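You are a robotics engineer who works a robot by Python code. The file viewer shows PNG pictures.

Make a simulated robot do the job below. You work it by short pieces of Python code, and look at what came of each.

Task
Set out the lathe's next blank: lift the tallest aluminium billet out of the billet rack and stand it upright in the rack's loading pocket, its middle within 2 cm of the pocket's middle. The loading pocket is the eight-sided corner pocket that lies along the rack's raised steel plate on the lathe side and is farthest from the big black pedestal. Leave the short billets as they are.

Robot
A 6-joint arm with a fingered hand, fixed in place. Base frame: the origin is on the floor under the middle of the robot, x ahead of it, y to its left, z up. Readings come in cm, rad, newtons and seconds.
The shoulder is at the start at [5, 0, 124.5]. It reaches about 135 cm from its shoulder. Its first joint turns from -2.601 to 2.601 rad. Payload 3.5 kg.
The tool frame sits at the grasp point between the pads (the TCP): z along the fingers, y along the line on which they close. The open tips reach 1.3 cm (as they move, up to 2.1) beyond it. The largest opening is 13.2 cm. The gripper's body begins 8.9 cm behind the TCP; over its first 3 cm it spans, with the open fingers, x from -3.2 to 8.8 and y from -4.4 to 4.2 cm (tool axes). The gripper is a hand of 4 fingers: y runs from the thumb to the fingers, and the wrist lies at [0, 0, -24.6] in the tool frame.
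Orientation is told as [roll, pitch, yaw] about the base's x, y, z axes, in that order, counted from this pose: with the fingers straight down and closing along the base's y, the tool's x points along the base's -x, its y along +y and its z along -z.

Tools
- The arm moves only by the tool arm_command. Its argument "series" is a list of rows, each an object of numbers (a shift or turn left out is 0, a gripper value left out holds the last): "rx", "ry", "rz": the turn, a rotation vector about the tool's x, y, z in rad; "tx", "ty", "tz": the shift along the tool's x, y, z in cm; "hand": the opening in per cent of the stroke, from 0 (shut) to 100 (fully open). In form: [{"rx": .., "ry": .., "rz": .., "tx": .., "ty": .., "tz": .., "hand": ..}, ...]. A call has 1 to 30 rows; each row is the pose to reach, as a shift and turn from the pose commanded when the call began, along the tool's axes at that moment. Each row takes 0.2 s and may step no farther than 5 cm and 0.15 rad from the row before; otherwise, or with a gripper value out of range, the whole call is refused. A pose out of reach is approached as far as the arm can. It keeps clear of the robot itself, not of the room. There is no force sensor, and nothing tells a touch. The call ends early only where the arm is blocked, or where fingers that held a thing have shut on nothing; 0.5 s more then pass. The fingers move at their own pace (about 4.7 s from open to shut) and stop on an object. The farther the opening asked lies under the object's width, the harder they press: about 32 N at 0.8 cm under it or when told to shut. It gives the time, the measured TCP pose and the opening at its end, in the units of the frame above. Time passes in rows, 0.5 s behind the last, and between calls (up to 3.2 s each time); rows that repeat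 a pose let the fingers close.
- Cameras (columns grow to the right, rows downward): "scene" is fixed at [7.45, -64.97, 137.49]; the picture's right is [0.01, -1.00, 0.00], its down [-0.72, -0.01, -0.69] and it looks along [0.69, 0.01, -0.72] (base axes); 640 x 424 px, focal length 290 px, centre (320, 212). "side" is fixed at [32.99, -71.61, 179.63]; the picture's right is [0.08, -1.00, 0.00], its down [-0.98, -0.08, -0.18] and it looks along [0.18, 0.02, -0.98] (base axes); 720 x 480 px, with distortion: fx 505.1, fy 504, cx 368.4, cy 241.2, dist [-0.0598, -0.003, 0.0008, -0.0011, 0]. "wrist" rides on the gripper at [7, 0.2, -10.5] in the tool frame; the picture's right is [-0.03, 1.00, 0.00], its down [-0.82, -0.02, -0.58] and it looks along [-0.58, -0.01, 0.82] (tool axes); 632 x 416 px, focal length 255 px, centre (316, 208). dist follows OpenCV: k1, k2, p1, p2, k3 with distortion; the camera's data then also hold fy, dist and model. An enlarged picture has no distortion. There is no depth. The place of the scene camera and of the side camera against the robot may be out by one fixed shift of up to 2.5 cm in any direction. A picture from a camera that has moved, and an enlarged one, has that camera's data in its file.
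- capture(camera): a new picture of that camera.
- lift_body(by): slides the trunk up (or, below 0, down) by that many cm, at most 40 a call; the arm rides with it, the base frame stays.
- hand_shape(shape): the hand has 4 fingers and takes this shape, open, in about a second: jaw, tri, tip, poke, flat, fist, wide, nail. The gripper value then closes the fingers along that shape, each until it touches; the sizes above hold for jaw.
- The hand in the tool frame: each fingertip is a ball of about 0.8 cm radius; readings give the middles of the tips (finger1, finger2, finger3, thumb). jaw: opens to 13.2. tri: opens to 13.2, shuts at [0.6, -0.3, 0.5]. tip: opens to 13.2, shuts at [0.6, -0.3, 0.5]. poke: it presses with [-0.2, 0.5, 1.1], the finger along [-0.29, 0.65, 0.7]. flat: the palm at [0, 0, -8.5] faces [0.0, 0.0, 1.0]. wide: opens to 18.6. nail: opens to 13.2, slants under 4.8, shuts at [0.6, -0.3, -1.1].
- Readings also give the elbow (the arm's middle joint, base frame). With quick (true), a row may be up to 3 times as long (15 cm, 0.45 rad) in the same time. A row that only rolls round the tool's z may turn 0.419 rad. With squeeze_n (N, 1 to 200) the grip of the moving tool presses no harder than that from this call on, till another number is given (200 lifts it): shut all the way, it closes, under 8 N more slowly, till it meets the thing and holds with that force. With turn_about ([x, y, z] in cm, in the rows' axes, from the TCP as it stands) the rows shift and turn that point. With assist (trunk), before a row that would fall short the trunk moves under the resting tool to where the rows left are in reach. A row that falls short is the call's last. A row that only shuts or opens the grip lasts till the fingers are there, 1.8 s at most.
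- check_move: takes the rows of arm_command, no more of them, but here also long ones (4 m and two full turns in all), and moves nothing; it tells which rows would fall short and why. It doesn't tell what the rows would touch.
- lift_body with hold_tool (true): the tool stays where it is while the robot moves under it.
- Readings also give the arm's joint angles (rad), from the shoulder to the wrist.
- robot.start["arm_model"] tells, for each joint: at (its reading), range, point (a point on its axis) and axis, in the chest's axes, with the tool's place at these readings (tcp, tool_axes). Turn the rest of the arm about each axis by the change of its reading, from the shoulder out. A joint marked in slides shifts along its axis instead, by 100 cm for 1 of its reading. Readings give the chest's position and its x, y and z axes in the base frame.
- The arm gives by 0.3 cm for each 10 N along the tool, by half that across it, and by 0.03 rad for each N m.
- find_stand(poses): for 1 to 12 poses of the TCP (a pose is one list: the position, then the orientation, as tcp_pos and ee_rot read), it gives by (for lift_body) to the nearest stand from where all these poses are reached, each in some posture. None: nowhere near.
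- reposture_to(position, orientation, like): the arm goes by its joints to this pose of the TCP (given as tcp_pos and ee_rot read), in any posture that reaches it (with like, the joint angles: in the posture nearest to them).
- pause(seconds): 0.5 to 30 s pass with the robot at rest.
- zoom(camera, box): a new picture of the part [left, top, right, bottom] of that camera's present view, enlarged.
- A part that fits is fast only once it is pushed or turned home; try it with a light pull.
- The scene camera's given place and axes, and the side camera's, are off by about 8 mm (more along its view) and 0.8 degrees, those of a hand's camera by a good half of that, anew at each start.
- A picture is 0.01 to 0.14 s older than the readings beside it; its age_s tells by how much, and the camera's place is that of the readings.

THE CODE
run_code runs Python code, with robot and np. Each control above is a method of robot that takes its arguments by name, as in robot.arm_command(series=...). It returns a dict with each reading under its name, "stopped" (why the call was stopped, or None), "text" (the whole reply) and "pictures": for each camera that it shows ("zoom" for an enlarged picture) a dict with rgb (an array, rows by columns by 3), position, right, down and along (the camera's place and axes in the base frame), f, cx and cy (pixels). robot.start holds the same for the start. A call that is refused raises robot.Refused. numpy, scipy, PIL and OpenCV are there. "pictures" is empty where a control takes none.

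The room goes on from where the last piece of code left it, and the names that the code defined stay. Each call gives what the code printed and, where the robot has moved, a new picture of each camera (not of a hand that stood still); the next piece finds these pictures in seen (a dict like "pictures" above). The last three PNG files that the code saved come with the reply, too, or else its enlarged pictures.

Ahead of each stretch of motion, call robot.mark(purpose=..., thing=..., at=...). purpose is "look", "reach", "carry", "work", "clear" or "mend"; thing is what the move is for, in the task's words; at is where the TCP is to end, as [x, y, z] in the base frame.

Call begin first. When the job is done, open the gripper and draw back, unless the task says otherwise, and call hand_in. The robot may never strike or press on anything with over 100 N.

Request:
begin()

```text
The code runs in /workdir/runs/start0.
time: 0.0
tcp_pos: [72.97, -34.71, 99.92]
ee_rot: [-0.001, 0.0, 0.0]
gripper_width: 13.19
shape: jaw
fingertips: [[1.83, 7.42, 0.53], [-1.74, 7.35, 0.47], [-1.82, -7.44, 0.48], [1.81, -7.38, 0.45]]
joint angles: [0.473, 0.0, 0.129, 0.154, 0.0, -1.571, -2.044]
elbow: [64.09, -29.97, 124.58]
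trunk travel left (down, up): [-91.0, 6.0]
chest position: [0.0, 0.05, 124.43]
chest axes: [[1.0, 0.0, 0.0], [0.0, 1.0, 0.0], [0.0, 0.0, 1.0]]
at 0 s; pictures: scene, wrist, side
```

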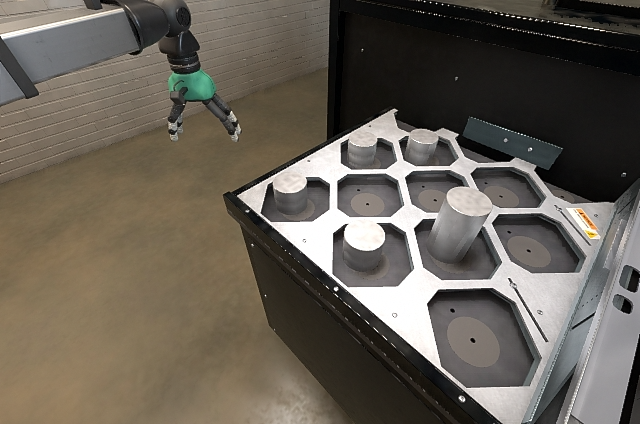

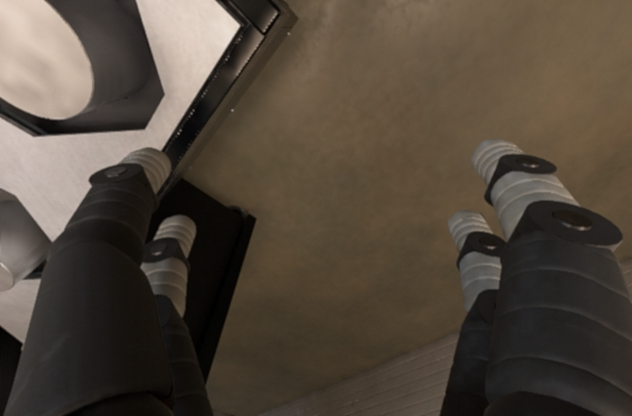

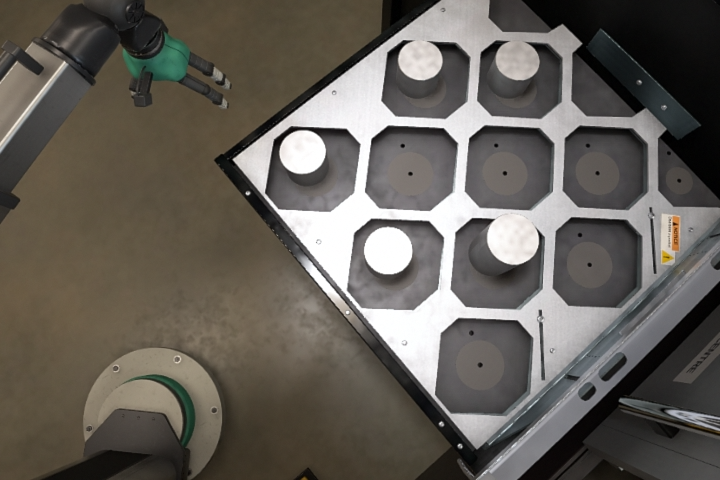

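```python
import pprint
from PIL import Image
s=robot.start
print({k:v for k,v in s.items() if k not in('pictures','text')})
for k,p in s['pictures'].items(): print(k,{a:b for a,b in p.items() if a!='rgb'})
z1=robot.zoom(camera='scene',box=[320,80,640,424])
z2=robot.zoom(camera='side',box=[360,160,720,480])
z3=robot.zoom(camera='scene',box=[300,0,640,230])
for i,z in enumerate((z1,z2,z3)):
    p=z['pictures']['zoom']; print({a:b for a,b in p.items() if a!='rgb'},p['rgb'].shape)
    Image.fromarray(p['rgb']).save(f'z{i}.png')
```

```text
{'stopped': None, 'time': 0.0, 'tcp_pos': [72.97, -34.71, 99.92], 'ee_rot': [-0.001, 0.0, 0.0], 'gripper_width': 13.19, 'shape': 'jaw', 'fingertips': [[1.83, 7.42, 0.53], [-1.74, 7.35, 0.47], [-1.82, -7.44, 0.48], [1.81, -7.38, 0.45]], 'joint angles': [0.473, 0.0, 0.129, 0.154, 0.0, -1.571, -2.044], 'elbow': [64.09, -29.97, 124.58], 'trunk travel left (down, up)': [-91.0, 6.0], 'chest position': [0.0, 0.05, 124.43], 'chest axes': [[1.0, 0.0, 0.0], [0.0, 1.0, 0.0], [0.0, 0.0, 1.0]], 'arm_model': {'at': [0.47229, 0.00017, 0.13003, 0.15272, -0.00017, -1.5708, -2.04308], 'range': [[-2.56563, 2.56563], [0.0, 0.0], [0.0, 0.31416], [0.0, 0.31416], [-2.86234, 2.86234], [-2.00713, 2.00713], [-3.00197, 3.00197]], 'point': [[5.0, 0.0, -11.0], [5.0, 0.0, 0.0], [48.64, -22.29, 0.0], [64.02, -30.15, 0.0], [64.02, -30.15, 0.0], [72.93, -34.7, 0.0], [72.93, -34.7, -6.5]], 'axis': [[0.0, 0.0, -1.0], [0.0, 0.0, 0.0], [0.8906, -0.4549, 0.0], [0.8906, -0.4549, 0.0], [0.8906, -0.4549, 0.0], [-0.4549, -0.8905, 0.0001], [-0.0001, -0.0001, -1.0]], 'slides': [False, False, True, True, False, False, False], 'tcp': [72.93, -34.7, -24.63], 'tool_axes': [[-1.0, 0.0, 0.0001], [0.0, 1.0, -0.0001], [-0.0001, -0.0001, -1.0]]}}
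scene {'position': array([  7.45, -64.97, 137.49]), 'right': array([ 0.0135, -0.9999,  0.    ]), 'down': array([-0.7214, -0.0098, -0.6924]), 'along': array([ 0.6924,  0.0094, -0.7215]), 'f': 289.6, 'cx': 320.0, 'cy': 212.0, 'age_s': 0.087}
wrist {'position': array([ 65.96, -34.47, 110.39]), 'right': array([ 2.510e-02,  9.997e-01, -4.000e-04]), 'down': array([ 0.8159, -0.0202,  0.5778]), 'along': array([ 0.5776, -0.0148, -0.8162]), 'f': 255.3, 'cx': 316.0, 'cy': 208.0, 'age_s': 0.041}
side {'position': array([ 32.99, -71.61, 179.63]), 'right': array([ 0.0838, -0.9965,  0.    ]), 'down': array([-0.9794, -0.0823, -0.1843]), 'along': array([ 0.1836,  0.0154, -0.9829]), 'f': 505.1, 'cx': 368.4, 'cy': 241.2, 'fy': 504.0, 'dist': array([-0.0598, -0.003 ,  0.0008, -0.0011,  0.    ]), 'model': 'radial', 'age_s': 0.097}
{'position': array([  7.45, -64.97, 137.49]), 'right': array([ 0.0135, -0.9999,  0.    ]), 'down': array([-0.7214, -0.0098, -0.6924]), 'along': array([ 0.6924,  0.0094, -0.7215]), 'f': 357.0, 'cx': 245.6, 'cy': 162.7, 'age_s': 0.087} (424, 640, 3)
{'position': array([ 32.99, -71.61, 179.63]), 'right': array([ 0.0838, -0.9965,  0.    ]), 'down': array([-0.9794, -0.0823, -0.1843]), 'along': array([ 0.1836,  0.0154, -0.9829]), 'f': 724.5, 'cx': 159.9, 'cy': 121.3, 'age_s': 0.097} (482, 720, 3)
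{'position': array([  7.45, -64.97, 137.49]), 'right': array([ 0.0135, -0.9999,  0.    ]), 'down': array([-0.7214, -0.0098, -0.6924]), 'along': array([ 0.6924,  0.0094, -0.7215]), 'f': 533.9, 'cx': 50.1, 'cy': 390.8, 'age_s': 0.087} (424, 640, 3)
at 0 s; pictures: z0.png, z1.png, z2.png
```

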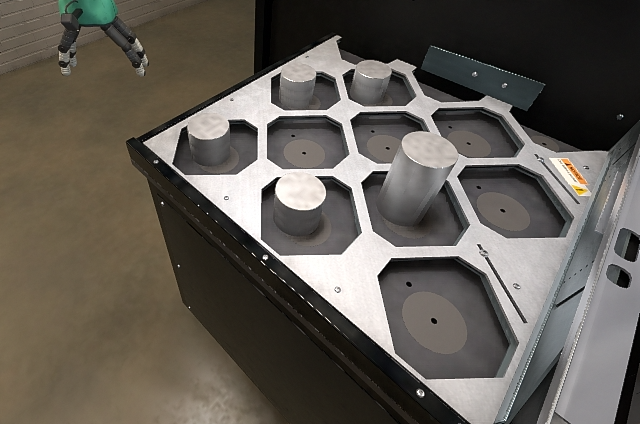

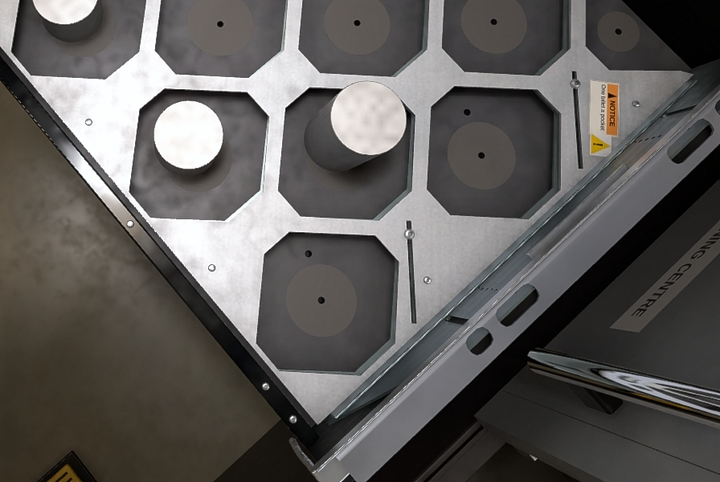

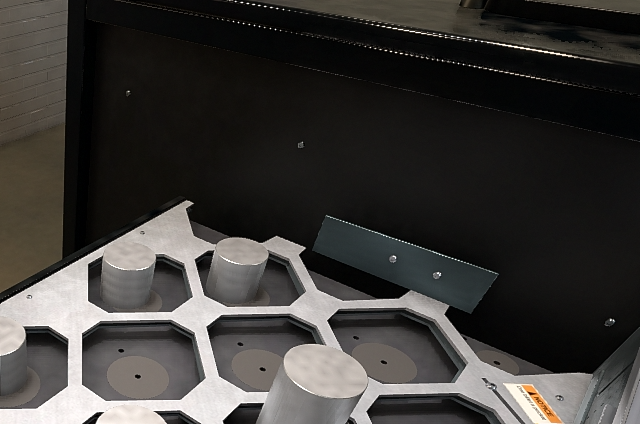

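```python
Z={}
def zm(name,cam,box):
    p=robot.zoom(camera=cam,box=box)['pictures']['zoom']; Z[name]=p
    Image.fromarray(p['rgb']).save(name+'.png'); print(name,{a:b for a,b in p.items() if a in('f','cx','cy')},p['rgb'].shape)
zm('notice','side',[630,200,720,280])
zm('sb','side',[430,200,580,310])
zm('cb','scene',[390,175,540,285])
```

```text
notice {'f': 2935.4, 'cx': -1473.4, 'cy': 249.6} (482, 720, 3)
sb {'f': 2181.5, 'cx': -236.5, 'cy': 180.9} (482, 720, 3)
cb {'f': 1116.4, 'cx': -238.9, 'cy': 142.6} (424, 640, 3)
at 0 s; pictures: notice.png, sb.png, cb.png
```

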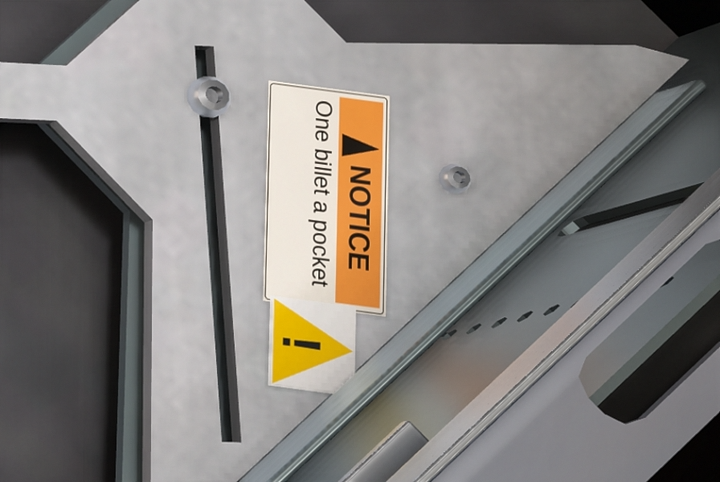

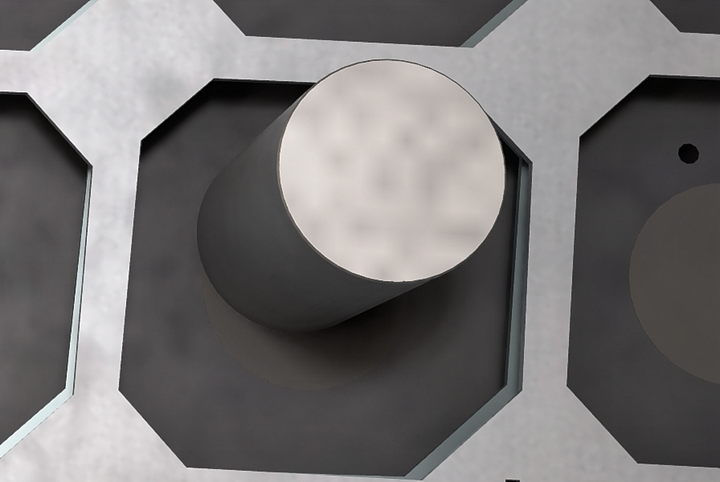

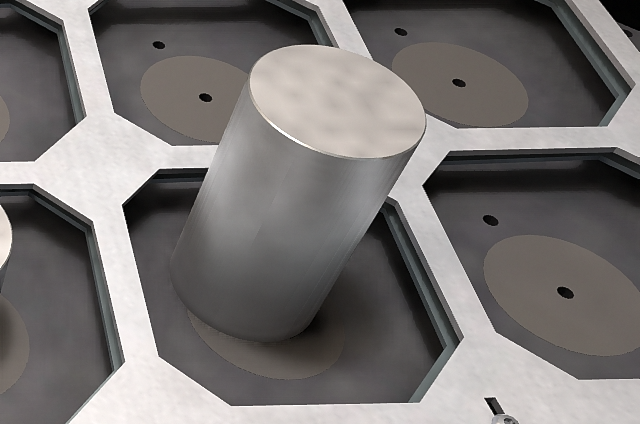

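```python
zm('sp','side',[400,305,580,425])
zm('cp','scene',[400,275,580,395])
zm('sh','side',[100,20,250,120])
```

```text
sp {'f': 1966.6, 'cx': -122.2, 'cy': -249.1} (482, 720, 3)
cp {'f': 1023.3, 'cx': -280.7, 'cy': -222.6} (424, 640, 3)
sh {'f': 2286.8, 'cx': 1255.6, 'cy': 1036.0} (482, 720, 3)
at 0 s; pictures: sp.png, cp.png, sh.png
```

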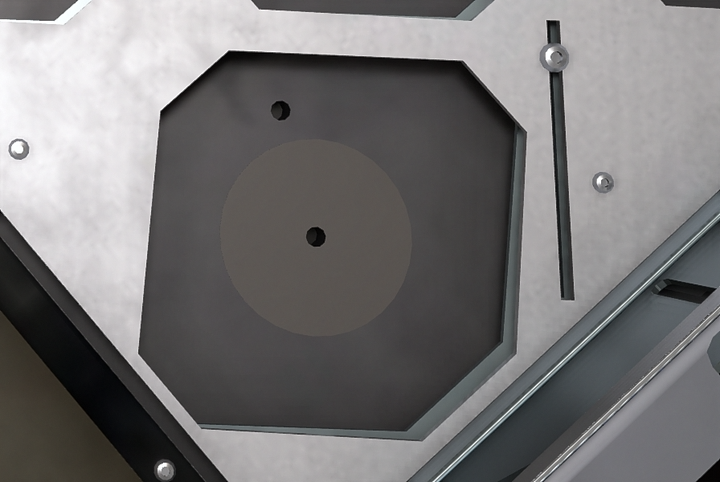

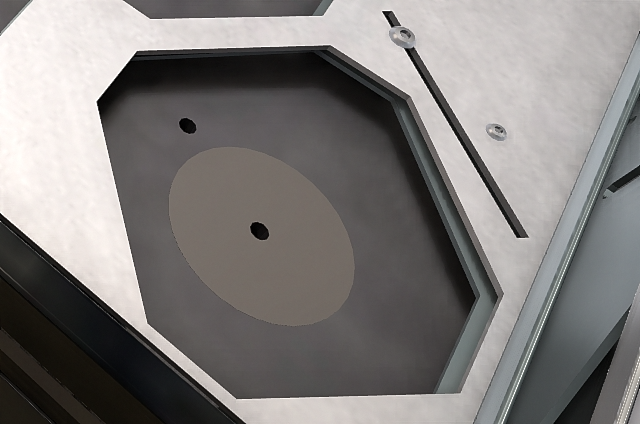

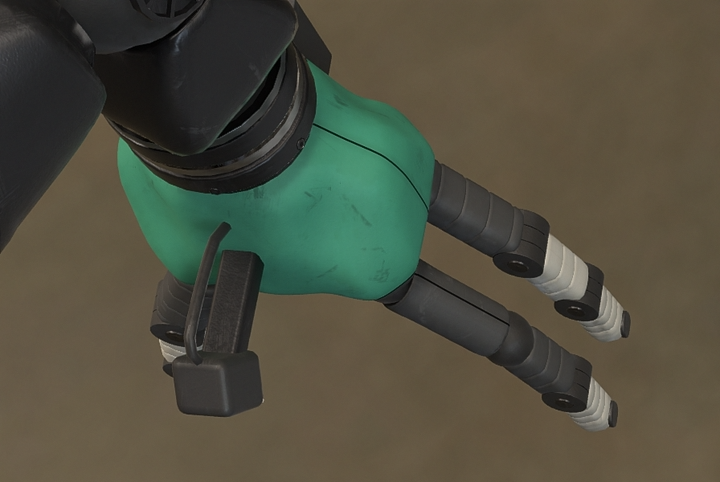

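```python
zm('ch','scene',[150,70,270,150])
zm('cc','scene',[215,150,365,250])
zm('sc','side',[205,105,385,225])
```

```text
ch {'f': 1535.0, 'cx': 903.0, 'cy': 752.6} (424, 640, 3)
cc {'f': 1228.0, 'cx': 447.2, 'cy': 262.9} (424, 640, 3)
sc {'f': 1998.9, 'cx': 653.4, 'cy': 546.2} (482, 720, 3)
at 0 s; pictures: ch.png, cc.png, sc.png
```

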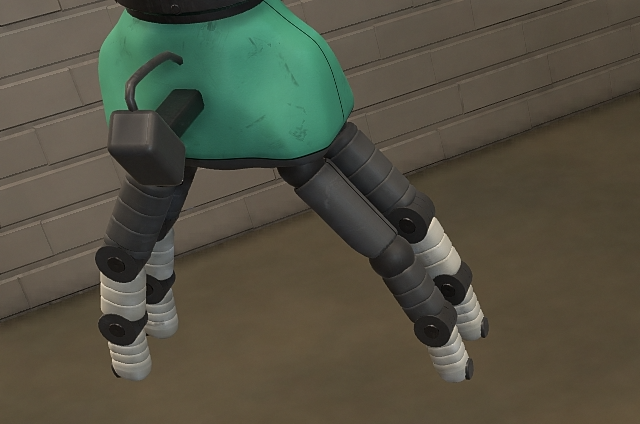

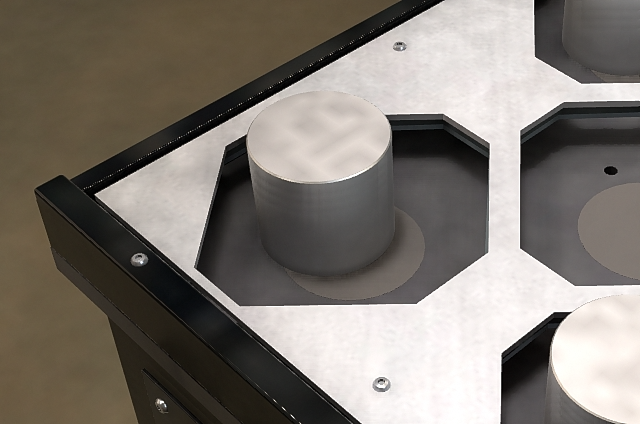

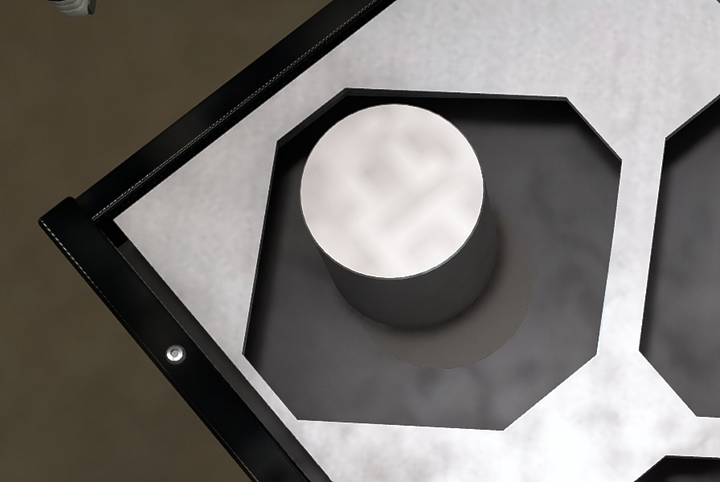

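```python
zm('w0','wrist',[0,0,316,208])
zm('w1','wrist',[0,150,316,358])
zm('w2','wrist',[400,110,632,262])
```

```text
w0 {'f': 510.7, 'cx': 632.0, 'cy': 416.0} (416, 632, 3)
w1 {'f': 510.7, 'cx': 632.0, 'cy': 116.0} (416, 632, 3)
w2 {'f': 695.6, 'cx': -228.8, 'cy': 267.9} (416, 632, 3)
at 0 s; pictures: w0.png, w1.png, w2.png
```

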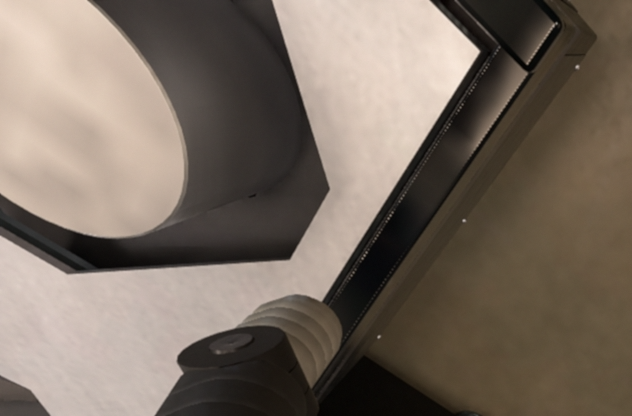

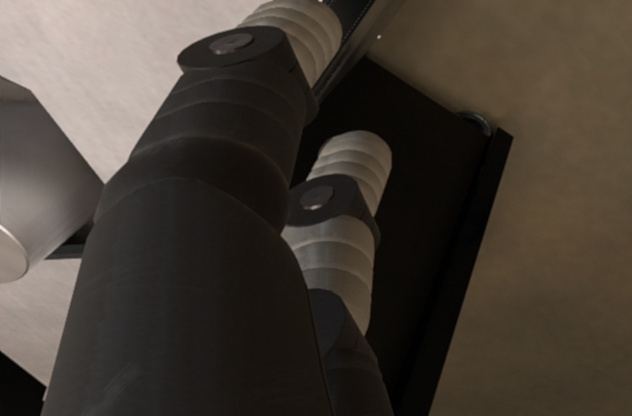

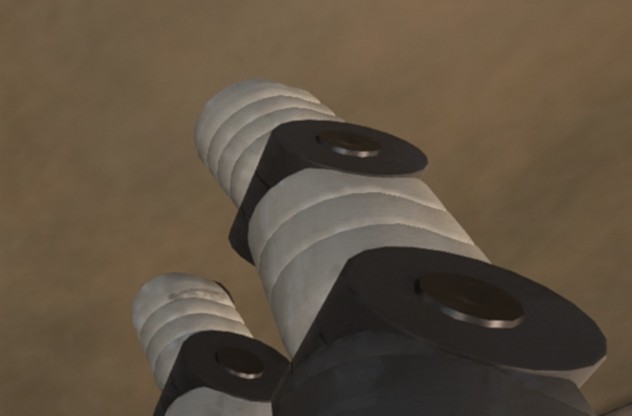

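```python
from scipy.optimize import least_squares
from scipy.spatial.transform import Rotation as Rot
camof={'sc':'side','sp':'side','sb':'side','sh':'side','notice':'side','cc':'scene','cp':'scene','cb':'scene','ch':'scene','w0':'wrist','w1':'wrist','w2':'wrist'}
obs={
'sc':dict(A1=(346,88),A2=(567,97),A3=(622,160),A4=(597,354),A5=(503,430),A6=(297,419),A7=(243,355),A8=(277,141),K0=(113,219),rs=(175,353)),
'cc':dict(A2=(443,114),A3=(490,144),A4=(488,252),A5=(416,303),A6=(240,305),A7=(194,267),A8=(225,146),K0=(95,194),rs=(139,259)),
'w0':dict(A1=(67,273),A8=(290,260),A7=(329,188),K0=(481,53)),
'sp':dict(P1=(229,50),P2=(463,60),P3=(527,132),P4=(517,353),P5=(422,441),P6=(198,429),P7=(138,352),P8=(160,111),ph=(316,237),ps=(280,110),s1=(603,182),s2=(554,57),K1=(562,299),K2=(574,299),K3=(547,20),K4=(559,20)),
'cp':dict(P1=(137,51),P2=(331,45),P3=(411,97),P4=(503,293),P5=(461,392),P6=(237,398),P7=(147,323),P8=(97,102),ph=(260,231),ps=(187,126),s1=(497,130),s2=(403,35),K1=(516,238),K2=(528,237),K3=(383,11),K4=(392,11)),
'sb':dict(B1=(214,78),B4=(522,390),B5=(425,479),B6=(187,467),B7=(119,389),B8=(141,140),C1=(650,74),C8=(580,136),C7=(567,385),C6=(638,463),cs=(689,153)),
'cb':dict(B1=(159,169),B4=(464,338),B5=(421,402),B6=(231,405),B7=(158,355),B8=(122,205),C1=(449,151),C8=(422,185),C7=(496,333),C6=(579,379),cs=(490,220))}
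R0=np.diag([-1.,1,-1])
def toolR(e): return Rot.from_euler('xyz',e).as_matrix()@R0
tips=np.array(s['tcp_pos'])+np.array(s['fingertips'])@toolR(s['ee_rot']).T
known=[('ch',0,(133,364)),('ch',1,(162,322)),('ch',2,(471,325)),('ch',3,(453,367)),('sh',2,(609,324)),('sh',3,(596,414))]
def cam(p,d):
    R=np.array([p['right'],p['down'],p['along']]).T
    u,_,vt=np.linalg.svd(R);R=u@vt
    return np.array(p['position'])+R@d[:3], R@Rot.from_rotvec(d[3:]).as_matrix()
def proj(p,d,X):
    c,R=cam(p,d); q=(np.atleast_2d(X)-c)@R
    return np.squeeze(np.c_[p['cx']+p['f']*q[:,0]/q[:,2],p['cy']+p['f']*q[:,1]/q[:,2]])
def ray(p,d,uv):
    c,R=cam(p,d); v=R@np.array([(uv[0]-p['cx'])/p['f'],(uv[1]-p['cy'])/p['f'],1]); return c,v/np.linalg.norm(v)
def tri(rs):
    A=sum(np.eye(3)-np.outer(v,v) for c,v in rs); b=sum((np.eye(3)-np.outer(v,v))@c for c,v in rs); return np.linalg.solve(A,b)
names=sorted({n for o in obs.values() for n in o})
z6=np.zeros(6)
X0={n:tri([ray(Z[k],z6,o[n]) for k,o in obs.items() if n in o]) for n in names}
for k,i,uv in known: print(k,i,uv,proj(Z[k],z6,tips[i]).round(0))
def unpack(x):
    D={'scene':x[0:6],'side':x[6:12],'wrist':x[12:18]}
    return D,x[18:21],x[21],{n:x[22+3*i:25+3*i] for i,n in enumerate(names)}
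def res(x):
    D,sh,zt,X=unpack(x); r=[]
    for k,o in obs.items():
        for n,uv in o.items(): r+=list((proj(Z[k],D[camof[k]],X[n])-uv)/1.0)
    for k,i,uv in known: r+=list((proj(Z[k],D[camof[k]],tips[i])-uv)/2.5)
    for c,k in(('scene','cc'),('side','sc')):
        R=cam(Z[k],z6)[1]
        r+=list((D[c][:3]-R.T@sh)/np.array([.5,.5,.9]))+list(D[c][3:]/.009)
    r+=list(sh/1.3)+list(D['wrist'][:3]/.3)+list(D['wrist'][3:]/.005)
    r+=[(X[n][2]-zt)/.03 for n in names if n[0].isupper()]
    return np.array(r)
x0=np.r_[np.zeros(21),85,np.concatenate([X0[n] for n in names])]
sol=least_squares(res,x0); D,sh,zt,X=unpack(sol.x)
np.set_printoptions(precision=3,suppress=True)
print(sol.cost,len(sol.fun),D,sh,zt)
cov=np.linalg.inv(sol.jac.T@sol.jac); sd=np.sqrt(np.diag(cov))
for i,n in enumerate(names): print(n,X0[n].round(1),X[n].round(2),sd[22+3*i:25+3*i].round(2))
print('P mean',np.mean([X['P%d'%i] for i in range(1,9)],0))
```

```text
ch 0 (133, 364) [118. 327.]
ch 1 (162, 322) [146. 287.]
ch 2 (471, 325) [450. 288.]
ch 3 (453, 367) [432. 328.]
sh 2 (609, 324) [576. 284.]
sh 3 (596, 414) [560. 372.]
14990.628477301992 218 {'scene': array([-6.379, -1.87 ,  9.459,  0.027,  0.016,  0.045]), 'side': array([-1.315, -3.345, 11.516, -0.009, -0.059,  0.063]), 'wrist': array([-1.93 , -3.618,  5.07 ,  0.16 ,  0.074, -0.047])} [ 5.452  3.811 -5.633] 87.77009529815555
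A1 [ 70.7 -54.2  92.6] [ 70.03 -51.44  88.68] [0.11 0.1  0.15]
A2 [ 74.  -63.7  83.1] [ 72.13 -59.27  87.79] [0.14 0.14 0.15]
A3 [ 70.8 -66.9  83.1] [ 69.28 -61.79  87.78] [0.14 0.15 0.15]
A4 [ 60.5 -66.6  83.3] [ 60.65 -61.09  87.78] [0.14 0.15 0.15]
A5 [ 56.2 -62.3  83.3] [ 57.28 -57.29  87.77] [0.14 0.14 0.15]
A6 [ 55.9 -52.   83.2] [ 57.61 -48.5   87.77] [0.12 0.11 0.15]
A7 [ 65.  -48.5  79.6] [ 65.17 -44.86  86.36] [0.1  0.08 0.15]
A8 [ 71.2 -49.9  84.6] [ 69.46 -46.41  87.69] [0.1  0.08 0.15]
B1 [ 57.3 -90.2  83.5] [ 56.77 -80.59  87.78] [0.21 0.27 0.15]
B4 [  44.2 -104.3   83.8] [ 45.29 -91.66  87.77] [0.3  0.35 0.15]
B5 [  40.  -100.2   83.8] [ 41.97 -88.13  87.76] [0.3  0.32 0.15]
B6 [ 39.7 -89.8  83.8] [ 42.16 -79.61  87.77] [0.27 0.27 0.15]
B7 [ 42.9 -86.7  83.7] [ 44.95 -77.12  87.77] [0.25 0.25 0.15]
B8 [ 54.2 -87.1  83.5] [ 54.32 -77.89  87.77] [0.21 0.25 0.15]
C1 [  59.1 -109.8   83.6] [ 57.21 -96.6   87.79] [0.27 0.39 0.15]
C6 [  41.4 -109.3   84.1] [ 42.79 -95.69  87.78] [0.32 0.38 0.15]
C7 [  44.6 -106.3   83.7] [ 45.51 -93.27  87.77] [0.3  0.36 0.15]
C8 [  55.9 -106.7   83.7] [ 54.81 -94.    87.79] [0.27 0.37 0.15]
K0 [ 65.7 -41.2  82.8] [ 64.16 -39.98  88.34] [0.1  0.08 0.15]
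K1 [  27.2 -104.6   84.1] [ 31.19 -91.28  87.75] [0.37 0.35 0.15]
K2 [  27.2 -105.1   84.2] [ 31.2  -91.76  87.76] [0.37 0.35 0.15]
K3 [  40.2 -103.7   84. ] [ 42.05 -91.02  87.77] [0.31 0.34 0.15]
K4 [  40.3 -104.3   83.9] [ 42.05 -91.48  87.77] [0.31 0.35 0.15]
P1 [ 37.6 -88.5  83.7] [ 40.44 -78.39  87.76] [0.27 0.26 0.15]
P2 [ 38.  -99.7  83.9] [ 40.34 -87.68  87.77] [0.31 0.32 0.15]
P3 [  34.8 -102.8   84. ] [ 37.57 -90.12  87.76] [0.33 0.34 0.15]
P4 [  24.6 -102.5   84.2] [ 29.08 -89.51  87.76] [0.37 0.34 0.15]
P5 [ 20.2 -98.2  84.5] [ 25.65 -85.87  87.77] [0.38 0.33 0.15]
P6 [ 19.9 -88.   84.3] [ 25.72 -77.33  87.79] [0.35 0.28 0.15]
P7 [ 23.1 -85.   83.7] [ 28.49 -74.9   87.76] [0.33 0.27 0.15]
P8 [ 34.4 -85.4  83.7] [ 37.91 -75.68  87.76] [0.28 0.25 0.15]
cs [  56.5 -113.2   79.6] [ 54.75 -98.86  85.  ] [0.29 0.42 0.22]
ph [ 28.9 -93.9  79.9] [ 33.01 -82.33  84.63] [0.32 0.3  0.21]
ps [ 35.  -91.9  79.6] [ 38.12 -80.89  84.52] [0.29 0.29 0.21]
rs [ 58.5 -45.8  84.4] [ 60.19 -43.29  88.67] [0.12 0.1  0.17]
s1 [  32.7 -106.3   84.4] [ 35.75 -92.99  87.88] [0.35 0.36 0.18]
s2 [  38.5 -103.9   84.3] [ 40.58 -91.19  87.99] [0.32 0.34 0.18]
P mean [ 33.152 -82.436  87.766]
at 0 s; pictures: none, as the robot has not moved
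```

```python
obs['w0']=dict(A2=(67,273),A1=(290,260),A8=(329,188),K0=(481,53))
X0={n:tri([ray(Z[k],z6,o[n]) for k,o in obs.items() if n in o]) for n in names}
x0=np.r_[np.zeros(21),84,np.concatenate([X0[n] for n in names])]
sol=least_squares(res,x0); D,sh,zt,X=unpack(sol.x)
print(sol.cost,len(sol.fun),D,sh,zt, np.abs(sol.fun).max())
cov=np.linalg.inv(sol.jac.T@sol.jac); sd=np.sqrt(np.diag(cov))
for i,n in enumerate(names): print(n,X0[n].round(1),X[n].round(2),sd[22+3*i:25+3*i].round(2))
print('P mean',np.mean([X['P%d'%i] for i in range(1,9)],0))
for k,i,uv in known: print(k,i,uv,proj(Z[k],D[camof[k]],tips[i]).round(0))
# billet
top_s=[(386,59),(278,165),(505,175),(395,282),(310,90),(470,95),(470,253),(310,245)]
top_c=[(249,82),(300,44),(426,120),(360,158),(300,141),(370,59)]
bot_s=[(197,235),(295,332),(225,300)]
bot_c=[(172,280),(265,342),(210,325),(305,328)]
th=np.linspace(0,2*np.pi,720)
def circ(x,y,z,r): return np.c_[x+r*np.cos(th),y+r*np.sin(th),np.full_like(th,z)]
def dist(k,C,pts):
    P=proj(Z[k],D[camof[k]],C); import cv2
    return [cv2.pointPolygonTest(P.astype(np.float32),(float(a),float(b)),True) for a,b in pts]
def rb(b):
    return dist('sb',circ(b[0],b[1],b[2],b[3]),top_s)+dist('cb',circ(b[0],b[1],b[2],b[3]),top_c)+dist('sb',circ(b[0],b[1],b[4],b[3]),bot_s)+dist('cb',circ(b[0],b[1],b[4],b[3]),bot_c)
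t=tri([ray(Z['sb'],D['side'],(391,170)),ray(Z['cb'],D['scene'],(337,100))]);print(t)
sb_=least_squares(rb,[*t,4.4,X['ph'][2]],diff_step=1e-4); print(sb_.x,sb_.fun.round(1))
for nm,a,b in [('shortA',('sc',(392,191)),('cc',(319,136)))]:
    print(nm,tri([ray(Z[a[0]],D['side'],a[1]),ray(Z[b[0]],D['scene'],b[1])]))
```

```text
20.205839672304766 218 {'scene': array([-1.978, -1.18 ,  0.754,  0.011,  0.01 , -0.   ]), 'side': array([-1.28 , -1.363, -0.82 , -0.   ,  0.003, -0.002]), 'wrist': array([-0.252,  0.024,  0.611, -0.001,  0.004, -0.003])} [1.068 1.571 0.556] 85.26698896726457 2.0353993737705296
A1 [ 73.8 -52.5  83.7] [ 74.15 -51.48  85.26] [0.14 0.12 0.19]
A2 [ 74.  -63.9  83.8] [ 74.58 -62.69  85.27] [0.16 0.18 0.19]
A3 [ 70.8 -66.9  83.1] [ 71.48 -65.78  85.26] [0.16 0.2  0.19]
A4 [ 60.5 -66.6  83.3] [ 61.29 -65.45  85.27] [0.16 0.19 0.19]
A5 [ 56.2 -62.3  83.3] [ 57.05 -61.21  85.27] [0.16 0.17 0.19]
A6 [ 55.9 -52.   83.2] [ 56.74 -51.06  85.27] [0.14 0.12 0.19]
A7 [ 59.  -48.8  83.2] [ 59.75 -47.98  85.27] [0.13 0.11 0.19]
A8 [ 70.6 -49.3  83.2] [ 70.97 -48.36  85.28] [0.13 0.1  0.19]
B1 [ 57.3 -90.2  83.5] [ 58.31 -88.79  85.27] [0.23 0.36 0.19]
B4 [  44.2 -104.3   83.8] [  45.44 -102.9    85.26] [0.33 0.47 0.19]
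B5 [  40.  -100.2   83.8] [ 41.23 -98.76  85.27] [0.33 0.43 0.19]
B6 [ 39.7 -89.8  83.8] [ 40.89 -88.42  85.27] [0.3  0.35 0.19]
B7 [ 42.9 -86.7  83.7] [ 44.02 -85.28  85.27] [0.28 0.33 0.19]
B8 [ 54.2 -87.1  83.5] [ 55.19 -85.68  85.27] [0.23 0.33 0.19]
C1 [  59.1 -109.8   83.6] [  60.18 -108.33   85.27] [0.3  0.53 0.19]
C6 [  41.4 -109.3   84.1] [  42.72 -108.01   85.27] [0.36 0.51 0.19]
C7 [  44.6 -106.3   83.7] [  45.82 -104.87   85.26] [0.33 0.48 0.19]
C8 [  55.9 -106.7   83.7] [  57.07 -105.25   85.27] [0.29 0.5  0.19]
K0 [ 65.7 -41.2  82.8] [ 66.19 -40.66  85.26] [0.11 0.09 0.18]
K1 [  27.2 -104.6   84.1] [  28.55 -103.24   85.26] [0.42 0.47 0.19]
K2 [  27.2 -105.1   84.2] [  28.59 -103.83   85.26] [0.42 0.47 0.19]
K3 [  40.2 -103.7   84. ] [  41.51 -102.3    85.27] [0.34 0.46 0.19]
K4 [  40.3 -104.3   83.9] [  41.55 -102.87   85.27] [0.35 0.47 0.19]
P1 [ 37.6 -88.5  83.7] [ 38.77 -87.06  85.26] [0.31 0.35 0.19]
P2 [ 38.  -99.7  83.9] [ 39.26 -98.31  85.27] [0.34 0.43 0.19]
P3 [  34.8 -102.8   84. ] [  36.11 -101.45   85.27] [0.37 0.45 0.19]
P4 [  24.6 -102.5   84.2] [  25.93 -101.19   85.26] [0.43 0.46 0.19]
P5 [ 20.2 -98.2  84.5] [ 21.64 -96.95  85.27] [0.44 0.43 0.19]
P6 [ 19.9 -88.   84.3] [ 21.3  -86.61  85.28] [0.41 0.36 0.19]
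P7 [ 23.1 -85.   83.7] [ 24.46 -83.54  85.26] [0.39 0.34 0.19]
P8 [ 34.4 -85.4  83.7] [ 35.62 -83.95  85.27] [0.32 0.33 0.19]
cs [  56.5 -113.2   79.6] [  57.64 -111.76   81.31] [0.32 0.58 0.28]
ph [ 28.9 -93.9  79.9] [ 30.25 -92.51  81.29] [0.37 0.4  0.27]
ps [ 35.  -91.9  79.6] [ 36.25 -90.47  81.19] [0.33 0.38 0.27]
rs [ 58.5 -45.8  84.4] [ 59.24 -44.97  86.47] [0.14 0.11 0.21]
s1 [  32.7 -106.3   84.4] [  34.09 -105.01   85.53] [0.39 0.48 0.23]
s2 [  38.5 -103.9   84.3] [  39.75 -102.54   85.61] [0.36 0.46 0.23]
P mean [ 30.386 -92.383  85.267]
ch 0 (133, 364) [134. 365.]
ch 1 (162, 322) [162. 324.]
ch 2 (471, 325) [471. 326.]
ch 3 (453, 367) [454. 366.]
sh 2 (609, 324) [609. 324.]
sh 3 (596, 414) [594. 412.]
[ 52.162 -93.549  97.265]
[ 52.157 -93.501  97.378   4.412  81.38 ] [-0.7 -0.1 -0.1  0.3  0.4  0.   1.8 -0.7 -0.4 -0.3  0.   0.2  0.3  0.3
  0.4 -1.3  0.3  0.9 -0.9  0.6 -1.1]
shortA [ 67.465 -55.042  89.085]
at 0 s; pictures: none, as the robot has not moved
```

```python
Rt=toolR(s['ee_rot']); T=np.array(s['tcp_pos'])
for nm,a,b in [('f3 dip',(450,288),(578,311)),('f3 pip',(407,224),(517,265)),('th ip',(432,330),(563,402)),('th mcp',(392,256),(508,338)),('th base',(300,168),(398,280)),('f3 base',(340,138),(432,190))]:
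    P=tri([ray(Z['ch'],D['scene'],a),ray(Z['sh'],D['side'],b)]); print(nm,((P-T)@Rt).round(2))
def rows_to(poses,T0,R0_):
    out=[]
    for p in poses:
        d=R0_.T@(np.array(p[0])-T0); rv=Rot.from_matrix(R0_.T@toolR(p[1])).as_rotvec()
        r=dict(tx=float(d[0]),ty=float(d[1]),tz=float(d[2]),rx=float(rv[0]),ry=float(rv[1]),rz=float(rv[2]))
        if len(p)>2 and p[2] is not None: r['hand']=float(p[2])
        out.append(r)
    return out
y=-0.5
print(robot.check_move(series=rows_to([([52.2,-93.5,103],[0,0,y])],T,Rt))['text'])
print(robot.check_move(series=rows_to([([52.2,-93.5,103],[0,0,y]),([52.2,-93.5,94.5],[0,0,y]),([52.2,-93.5,102],[0,0,y]),([30.3,-92.4,102],[0,0,y]),([30.3,-92.4,94.5],[0,0,y])],T,Rt))['text'])
zm('sl','side',[450,270,720,450]); camof['sl']='side'
zm('cl','scene',[460,200,640,424]); camof['cl']='scene'
```

```text
f3 dip [-1.05 -7.06 -1.92]
f3 pip [-1.04 -5.77 -5.05]
th ip [ 2.57 -7.   -1.85]
th mcp [ 1.74 -5.78 -4.96]
th base [ 1.93 -3.1  -8.94]
f3 base [-1.66 -3.69 -8.66]
would fall short: row 1 (row 1: the arm can't take that pose from this posture; short by 58.8 cm and 0.471 rad; no clear posture reaches the last pose from here; with assist the robot looks for a place from which the rows are in reach)
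fingertips at the last pose, as now bent (base frame): [[54.1, -86.1, 102.4], [57.3, -87.9, 102.4], [50.2, -100.8, 102.3], [47.0, -99.1, 102.3]]
would fall short: row 1, 2, 3, 4, 5 (row 1: the arm can't take that pose from this posture; short by 58.8 cm and 0.471 rad; no clear posture reaches the last pose from here; with assist the robot looks for a place from which the rows are in reach)
fingertips at the last pose, as now bent (base frame): [[32.2, -85.0, 93.9], [35.4, -86.7, 93.9], [28.3, -99.7, 93.8], [25.1, -98.0, 93.8]]
sl {'f': 1266.8, 'cx': -205.1, 'cy': -69.8} (482, 720, 3)
cl {'f': 548.2, 'cx': 34.3, 'cy': 22.7} (424, 640, 3)
at 0 s; pictures: scene, wrist, side, sl.png, cl.png
```

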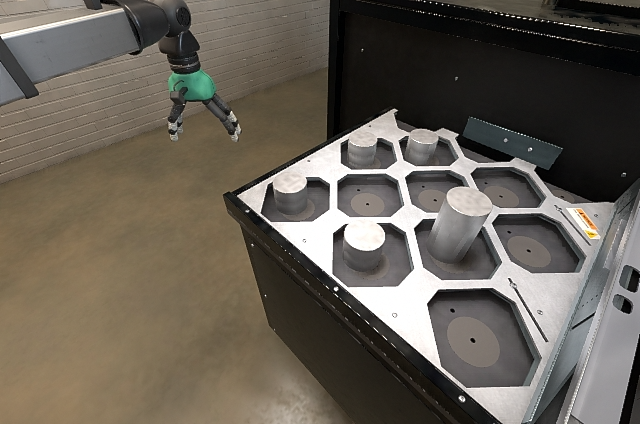

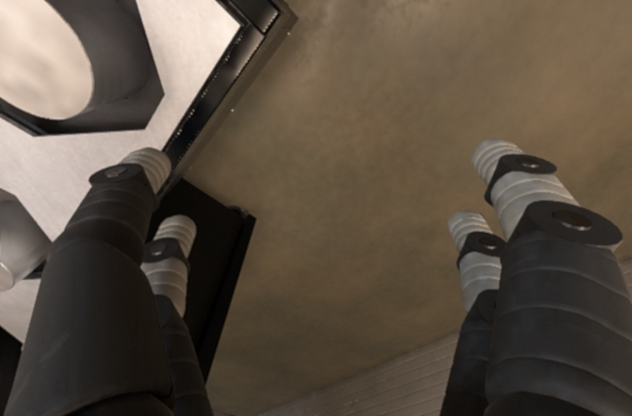

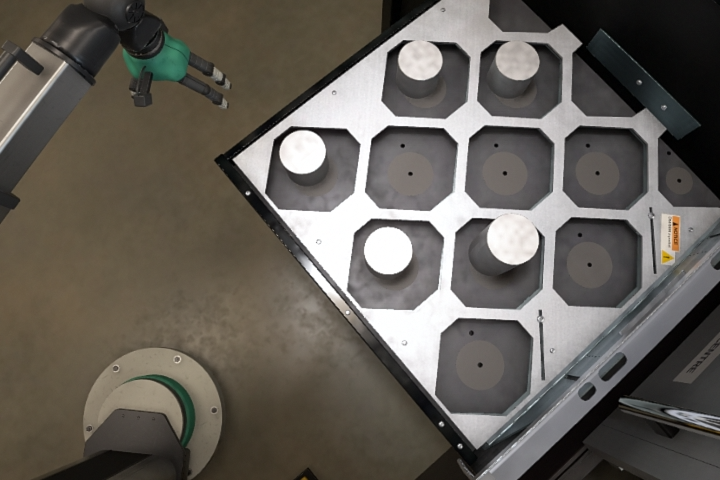

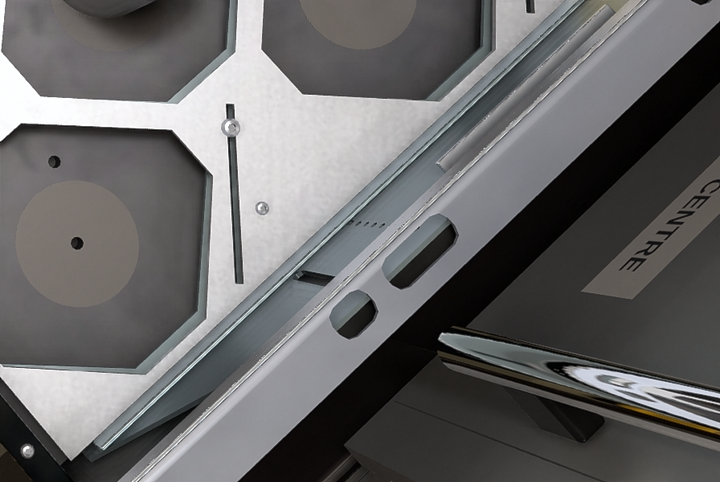

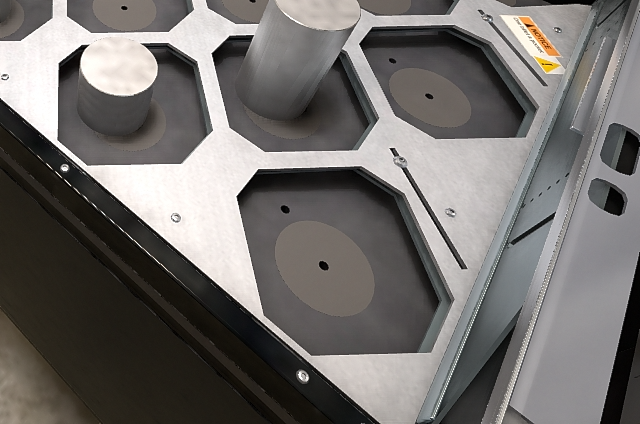

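```python
for nm,a,b in [('slot small',(607,196),(354,314)),('slot big',(621,149),(420,251)),('plate corner',(421,420),(98,447)),('slit',(511,243),(297,274))]:
    rs=[ray(Z['cl'],D['scene'],a),ray(Z['sl'],D['side'],b)]; P=tri(rs); print(nm,P.round(1),proj(Z['cl'],D['scene'],P))
for pz in (99.92,100.5,101.5):
    print(pz,robot.check_move(series=rows_to([([52.2,-93.5,pz],[0,0,y]),([30.3,-92.4,pz],[0,0,y])],T,Rt))['text'])
for pz in (103,102,94.5):
    print(pz,robot.find_stand(poses=[[52.2,-93.5,pz,0,0,y],[30.3,-92.4,pz,0,0,y]])['text'])
```

```text
slot small [  28.2 -105.3  100.3] [607.283 196.108]
slot big [  32.3 -109.4  100.2] [620.859 148.953]
plate corner [ 16.7 -93.4  86.1] [423.308 421.559]
slit [  29.7 -106.5   88.5] [510.442 242.747]
99.92 would fall short: row 2 (row 2: the arm can't take that pose from this posture; short by 12.1 cm and 0.0 rad; another posture of the arm reaches the last pose; with assist the robot looks for a place from which the rows are in reach)
fingertips at the last pose, as now bent (base frame): [[32.2, -85.0, 99.3], [35.4, -86.8, 99.3], [28.3, -99.7, 99.3], [25.1, -98.0, 99.3]]
100.5 would fall short: row 1, 2 (row 1: the arm can't take that pose from this posture; short by 25.1 cm and 0.209 rad; no clear posture reaches the last pose from here; with assist the robot looks for a place from which the rows are in reach)
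fingertips at the last pose, as now bent (base frame): [[32.2, -85.0, 99.9], [35.4, -86.8, 99.9], [28.3, -99.7, 99.8], [25.1, -98.0, 99.8]]
101.5 would fall short: row 1, 2 (row 1: the arm can't take that pose from this posture; short by 56.3 cm and 0.454 rad; no clear posture reaches the last pose from here; with assist the robot looks for a place from which the rows are in reach)
fingertips at the last pose, as now bent (base frame): [[32.2, -85.0, 100.9], [35.4, -86.8, 100.9], [28.3, -99.7, 100.8], [25.1, -98.0, 100.8]]
103 by: None
102 by: None
94.5 by: None
at 0 s; pictures: scene, wrist, side
```

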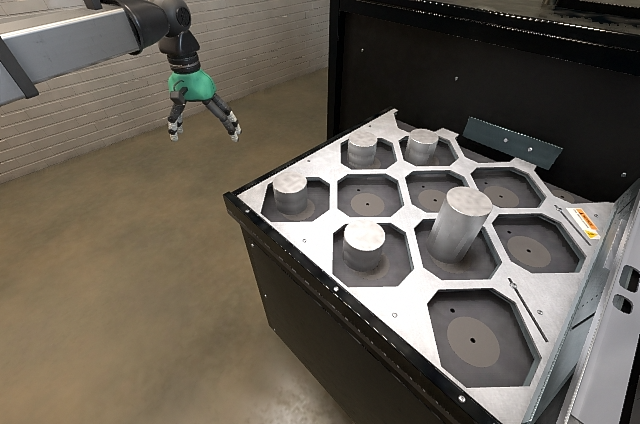

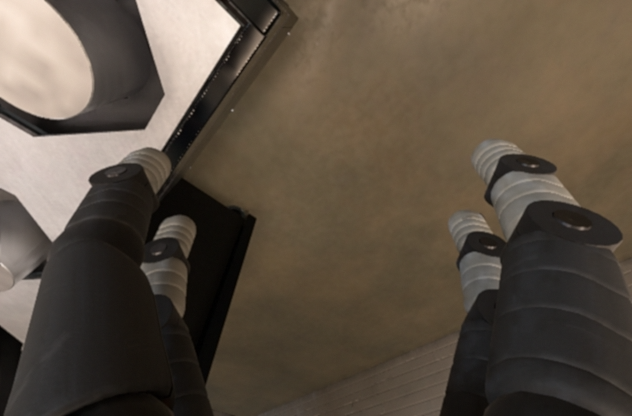

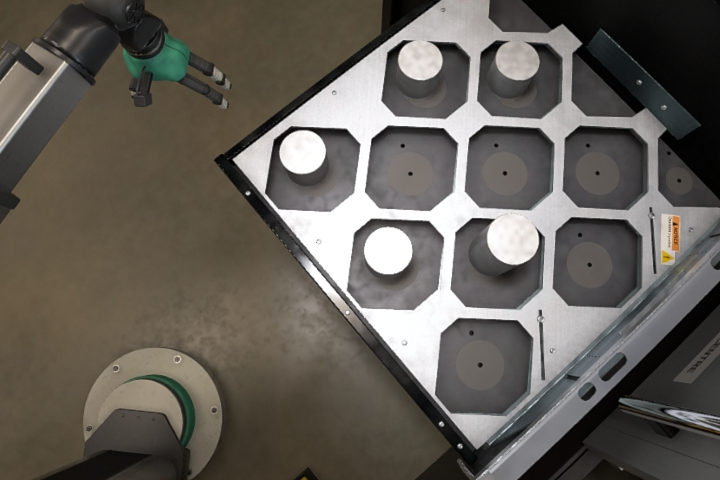

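```python
for yy in (-0.5,-0.3,0.0):
  for dz in (0,-0.1,0.1,-1,-3):
    r=robot.check_move(series=rows_to([([52.2,-93.5,T[2]+dz],[0,0,yy]),([30.3,-92.4,T[2]+dz],[0,0,yy])],T,R0))
    print(yy,dz,r['text'].split('\n')[0])
print(r.keys())
```

```text
-0.5 0 would fall short: row 2 (row 2: the arm can't take that pose from this posture; short by 18.7 cm and 0.0 rad; another posture of the arm reaches the last pose; with assist the robot looks for a place from which the rows are in reach)
-0.5 -0.1 would fall short: row 2 (row 2: the arm can't take that pose from this posture; short by 11.0 cm and 0.0 rad; another posture of the arm reaches the last pose; with assist the robot looks for a place from which the rows are in reach)
-0.5 0.1 would fall short: row 2 (row 2: the arm is stretched; short by 22.0 cm and 0.0 rad; another posture of the arm reaches the last pose; with assist the robot looks for a place from which the rows are in reach)
-0.5 -1 would fall short: row 1, 2 (row 1: the arm can't take that pose from this posture; short by 48.0 cm and 0.384 rad; no clear posture reaches the last pose from here; with assist the robot looks for a place from which the rows are in reach)
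-0.5 -3 would fall short: row 1, 2 (row 1: the arm can't take that pose from this posture; short by 55.2 cm and 0.436 rad; no clear posture reaches the last pose from here; with assist the robot looks for a place from which the rows are in reach)
-0.3 0 would fall short: row 2 (row 2: the arm can't take that pose from this posture; short by 18.7 cm and 0.0 rad; another posture of the arm reaches the last pose; with assist the robot looks for a place from which the rows are in reach)
-0.3 -0.1 would fall short: row 2 (row 2: the arm can't take that pose from this posture; short by 11.0 cm and 0.0 rad; another posture of the arm reaches the last pose; with assist the robot looks for a place from which the rows are in reach)
-0.3 0.1 would fall short: row 2 (row 2: the arm is stretched; short by 22.0 cm and 0.0 rad; another posture of the arm reaches the last pose; with assist the robot looks for a place from which the rows are in reach)
-0.3 -1 would fall short: row 1, 2 (row 1: the arm can't take that pose from this posture; short by 48.0 cm and 0.227 rad; no clear posture reaches the last pose from here; with assist the robot looks for a place from which the rows are in reach)
-0.3 -3 would fall short: row 1, 2 (row 1: the arm can't take that pose from this posture; short by 55.2 cm and 0.279 rad; no clear posture reaches the last pose from here; with assist the robot looks for a place from which the rows are in reach)
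0.0 0 would fall short: row 2 (row 2: the arm can't take that pose from this posture; short by 18.7 cm and 0.0 rad; another posture of the arm reaches the last pose; with assist the robot looks for a place from which the rows are in reach)
0.0 -0.1 would fall short: row 2 (row 2: the arm can't take that pose from this posture; short by 11.0 cm and 0.0 rad; another posture of the arm reaches the last pose; with assist the robot looks for a place from which the rows are in reach)
0.0 0.1 would fall short: row 2 (row 2: the arm is stretched; short by 22.0 cm and 0.0 rad; another posture of the arm reaches the last pose; with assist the robot looks for a place from which the rows are in reach)
0.0 -1 would fall short: row 1, 2 (row 1: the arm can't take that pose from this posture; short by 48.0 cm and 0.0 rad; no clear posture reaches the last pose from here; with assist the robot looks for a place from which the rows are in reach)
0.0 -3 would fall short: row 1, 2 (row 1: the arm can't take that pose from this posture; short by 55.2 cm and 0.0 rad; no clear posture reaches the last pose from here; with assist the robot looks for a place from which the rows are in reach)
dict_keys(['stopped', 'text', 'would fall short', 'fingertips at the last pose, as now bent (base frame)', 'pictures'])
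at 0 s; pictures: scene, wrist, side
```

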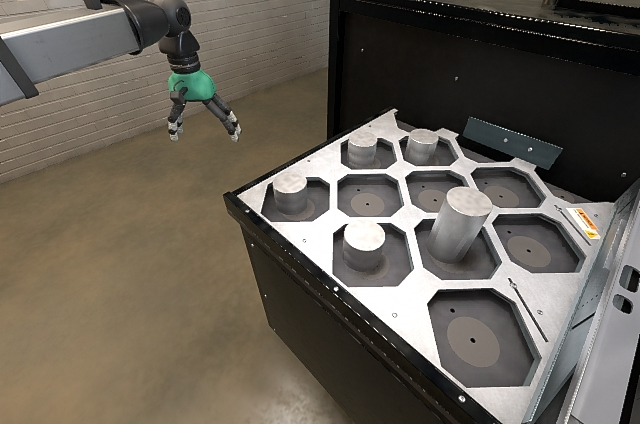

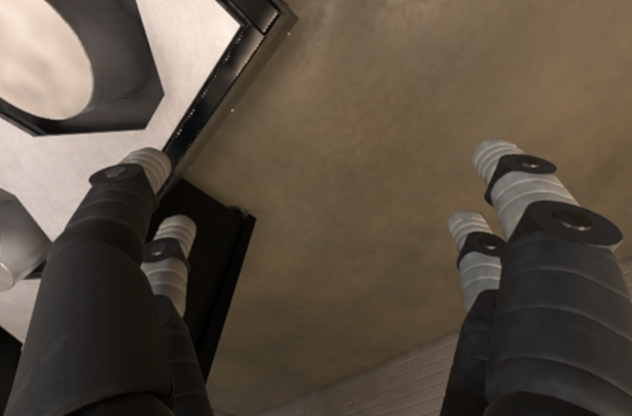

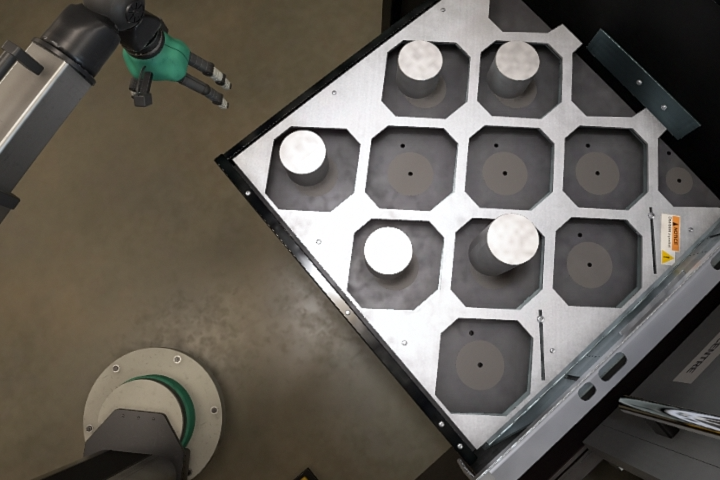

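```python
def ck(rows,tag=''):
    r=robot.check_move(series=rows); print(tag,r['text'].split('\n')[0][:230], np.mean(r['fingertips at the last pose, as now bent (base frame)'],0))
for dz in (-5,-3,-1,-0.3,0.3,1,3,5): ck([dict(tz=dz)],f'tz {dz}')
for dz in (0,-0.15,-0.2,-0.3,-0.4):
    ck(rows_to([([30.3,-92.4,T[2]+dz],[0,0,-.5])],T,R0),f'direct {dz}')
    ck(rows_to([([52.2,-93.5,T[2]+dz],[0,0,-.5]),([30.3,-92.4,T[2]+dz],[0,0,-.5])],T,R0),f'two {dz}')
B=np.array([52.2,-93.5,T[2]]);Pk=np.array([30.3,-92.4,T[2]])
ps=[(T+(B-T)*u,[0,0,-.5*u]) for u in np.linspace(0,1,16)[1:]]+[(B+(Pk-B)*u,[0,0,-.5]) for u in np.linspace(0,1,12)[1:]]
ck(rows_to(ps,T,R0),'fine')
```

```text
tz -5 would fall short: row 1 (row 1: the arm can't take that pose from this posture; short by 5.1 cm and 0.0 rad; the last pose is in reach with the trunk moved by 5.0 cm; with assist the robot looks for a place from which the rows are [ 72.9 -34.7 104.3]
tz -3 would fall short: row 1 (row 1: the arm can't take that pose from this posture; short by 3.1 cm and 0.0 rad; no clear posture reaches the last pose from here; with assist the robot looks for a place from which the rows are in reac [ 72.9 -34.7 102.3]
tz -1 would fall short: row 1 (row 1: the arm can't take that pose from this posture; short by 1.0 cm and 0.0 rad; no clear posture reaches the last pose from here; with assist the robot looks for a place from which the rows are in reac [ 72.9 -34.7 100.3]
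tz -0.3 would fall short: row 1 (row 1: the arm can't take that pose from this posture; short by 0.3 cm and 0.0 rad; no clear posture reaches the last pose from here; with assist the robot looks for a place from which the rows are in reac [ 72.9 -34.7  99.6]
tz 0.3 every row is in reach [ 72.9 -34.7  99. ]
tz 1 would fall short: row 1 (row 1: the arm can't take that pose from this posture; short by 1.0 cm and 0.0 rad; no clear posture reaches the last pose from here; with assist the robot looks for a place from which the rows are in reac [ 72.9 -34.7  98.3]
tz 3 would fall short: row 1 (row 1: the arm can't take that pose from this posture; short by 2.9 cm and 0.0 rad; no clear posture reaches the last pose from here; with assist the robot looks for a place from which the rows are in reac [ 72.9 -34.7  96.3]
tz 5 would fall short: row 1 (row 1: the arm can't take that pose from this posture; short by 4.9 cm and 0.0 rad; the last pose is in reach with the trunk moved by -5.0 cm; with assist the robot looks for a place from which the rows ar [ 72.9 -34.7  94.3]
direct 0 would fall short: row 1 (row 1: the arm can't take that pose from this posture; short by 5.9 cm and 0.035 rad; another posture of the arm reaches the last pose; with assist the robot looks for a place from which the rows are in re [ 30.25  -92.375  99.3  ]
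two 0 would fall short: row 2 (row 2: the arm can't take that pose from this posture; short by 18.7 cm and 0.0 rad; another posture of the arm reaches the last pose; with assist the robot looks for a place from which the rows are in rea [ 30.25  -92.375  99.3  ]
direct -0.15 every row is in reach [ 30.25  -92.375  99.2  ]
two -0.15 would fall short: row 2 (row 2: the arm can't take that pose from this posture; short by 9.9 cm and 0.0 rad; another posture of the arm reaches the last pose; with assist the robot looks for a place from which the rows are in reac [ 30.25  -92.375  99.2  ]
direct -0.2 would fall short: row 1 (row 1: the arm can't take that pose from this posture; short by 29.9 cm and 0.192 rad; no clear posture reaches the last pose from here; with assist the robot looks for a place from which the rows are in r [ 30.25  -92.375  99.1  ]
two -0.2 would fall short: row 1 (row 1: the arm can't take that pose from this posture; short by 39.6 cm and 0.332 rad; no clear posture reaches the last pose from here; with assist the robot looks for a place from which the rows are in r [ 30.25  -92.375  99.1  ]
direct -0.3 would fall short: row 1 (row 1: the arm can't take that pose from this posture; short by 49.0 cm and 0.332 rad; no clear posture reaches the last pose from here; with assist the robot looks for a place from which the rows are in r [ 30.25  -92.375  99.   ]
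two -0.3 would fall short: row 1 (row 1: the arm can't take that pose from this posture; short by 39.6 cm and 0.332 rad; no clear posture reaches the last pose from here; with assist the robot looks for a place from which the rows are in r [ 30.25  -92.375  99.   ]
direct -0.4 would fall short: row 1 (row 1: the arm can't take that pose from this posture; short by 50.2 cm and 0.349 rad; no clear posture reaches the last pose from here; with assist the robot looks for a place from which the rows are in r [ 30.25  -92.375  98.9  ]
two -0.4 would fall short: row 1 (row 1: the arm can't take that pose from this posture; short by 40.8 cm and 0.332 rad; no clear posture reaches the last pose from here; with assist the robot looks for a place from which the rows are in r [ 30.25  -92.375  98.9  ]
fine would fall short: row 14, 16, 17 (row 14: the arm can't take that pose from this posture; short by 1.0 cm and 0.0 rad; another posture of the arm reaches the last pose; with assist the robot looks for a place from which the rows a [ 30.25  -92.375  99.3  ]
at 0 s; pictures: scene, wrist, side
```

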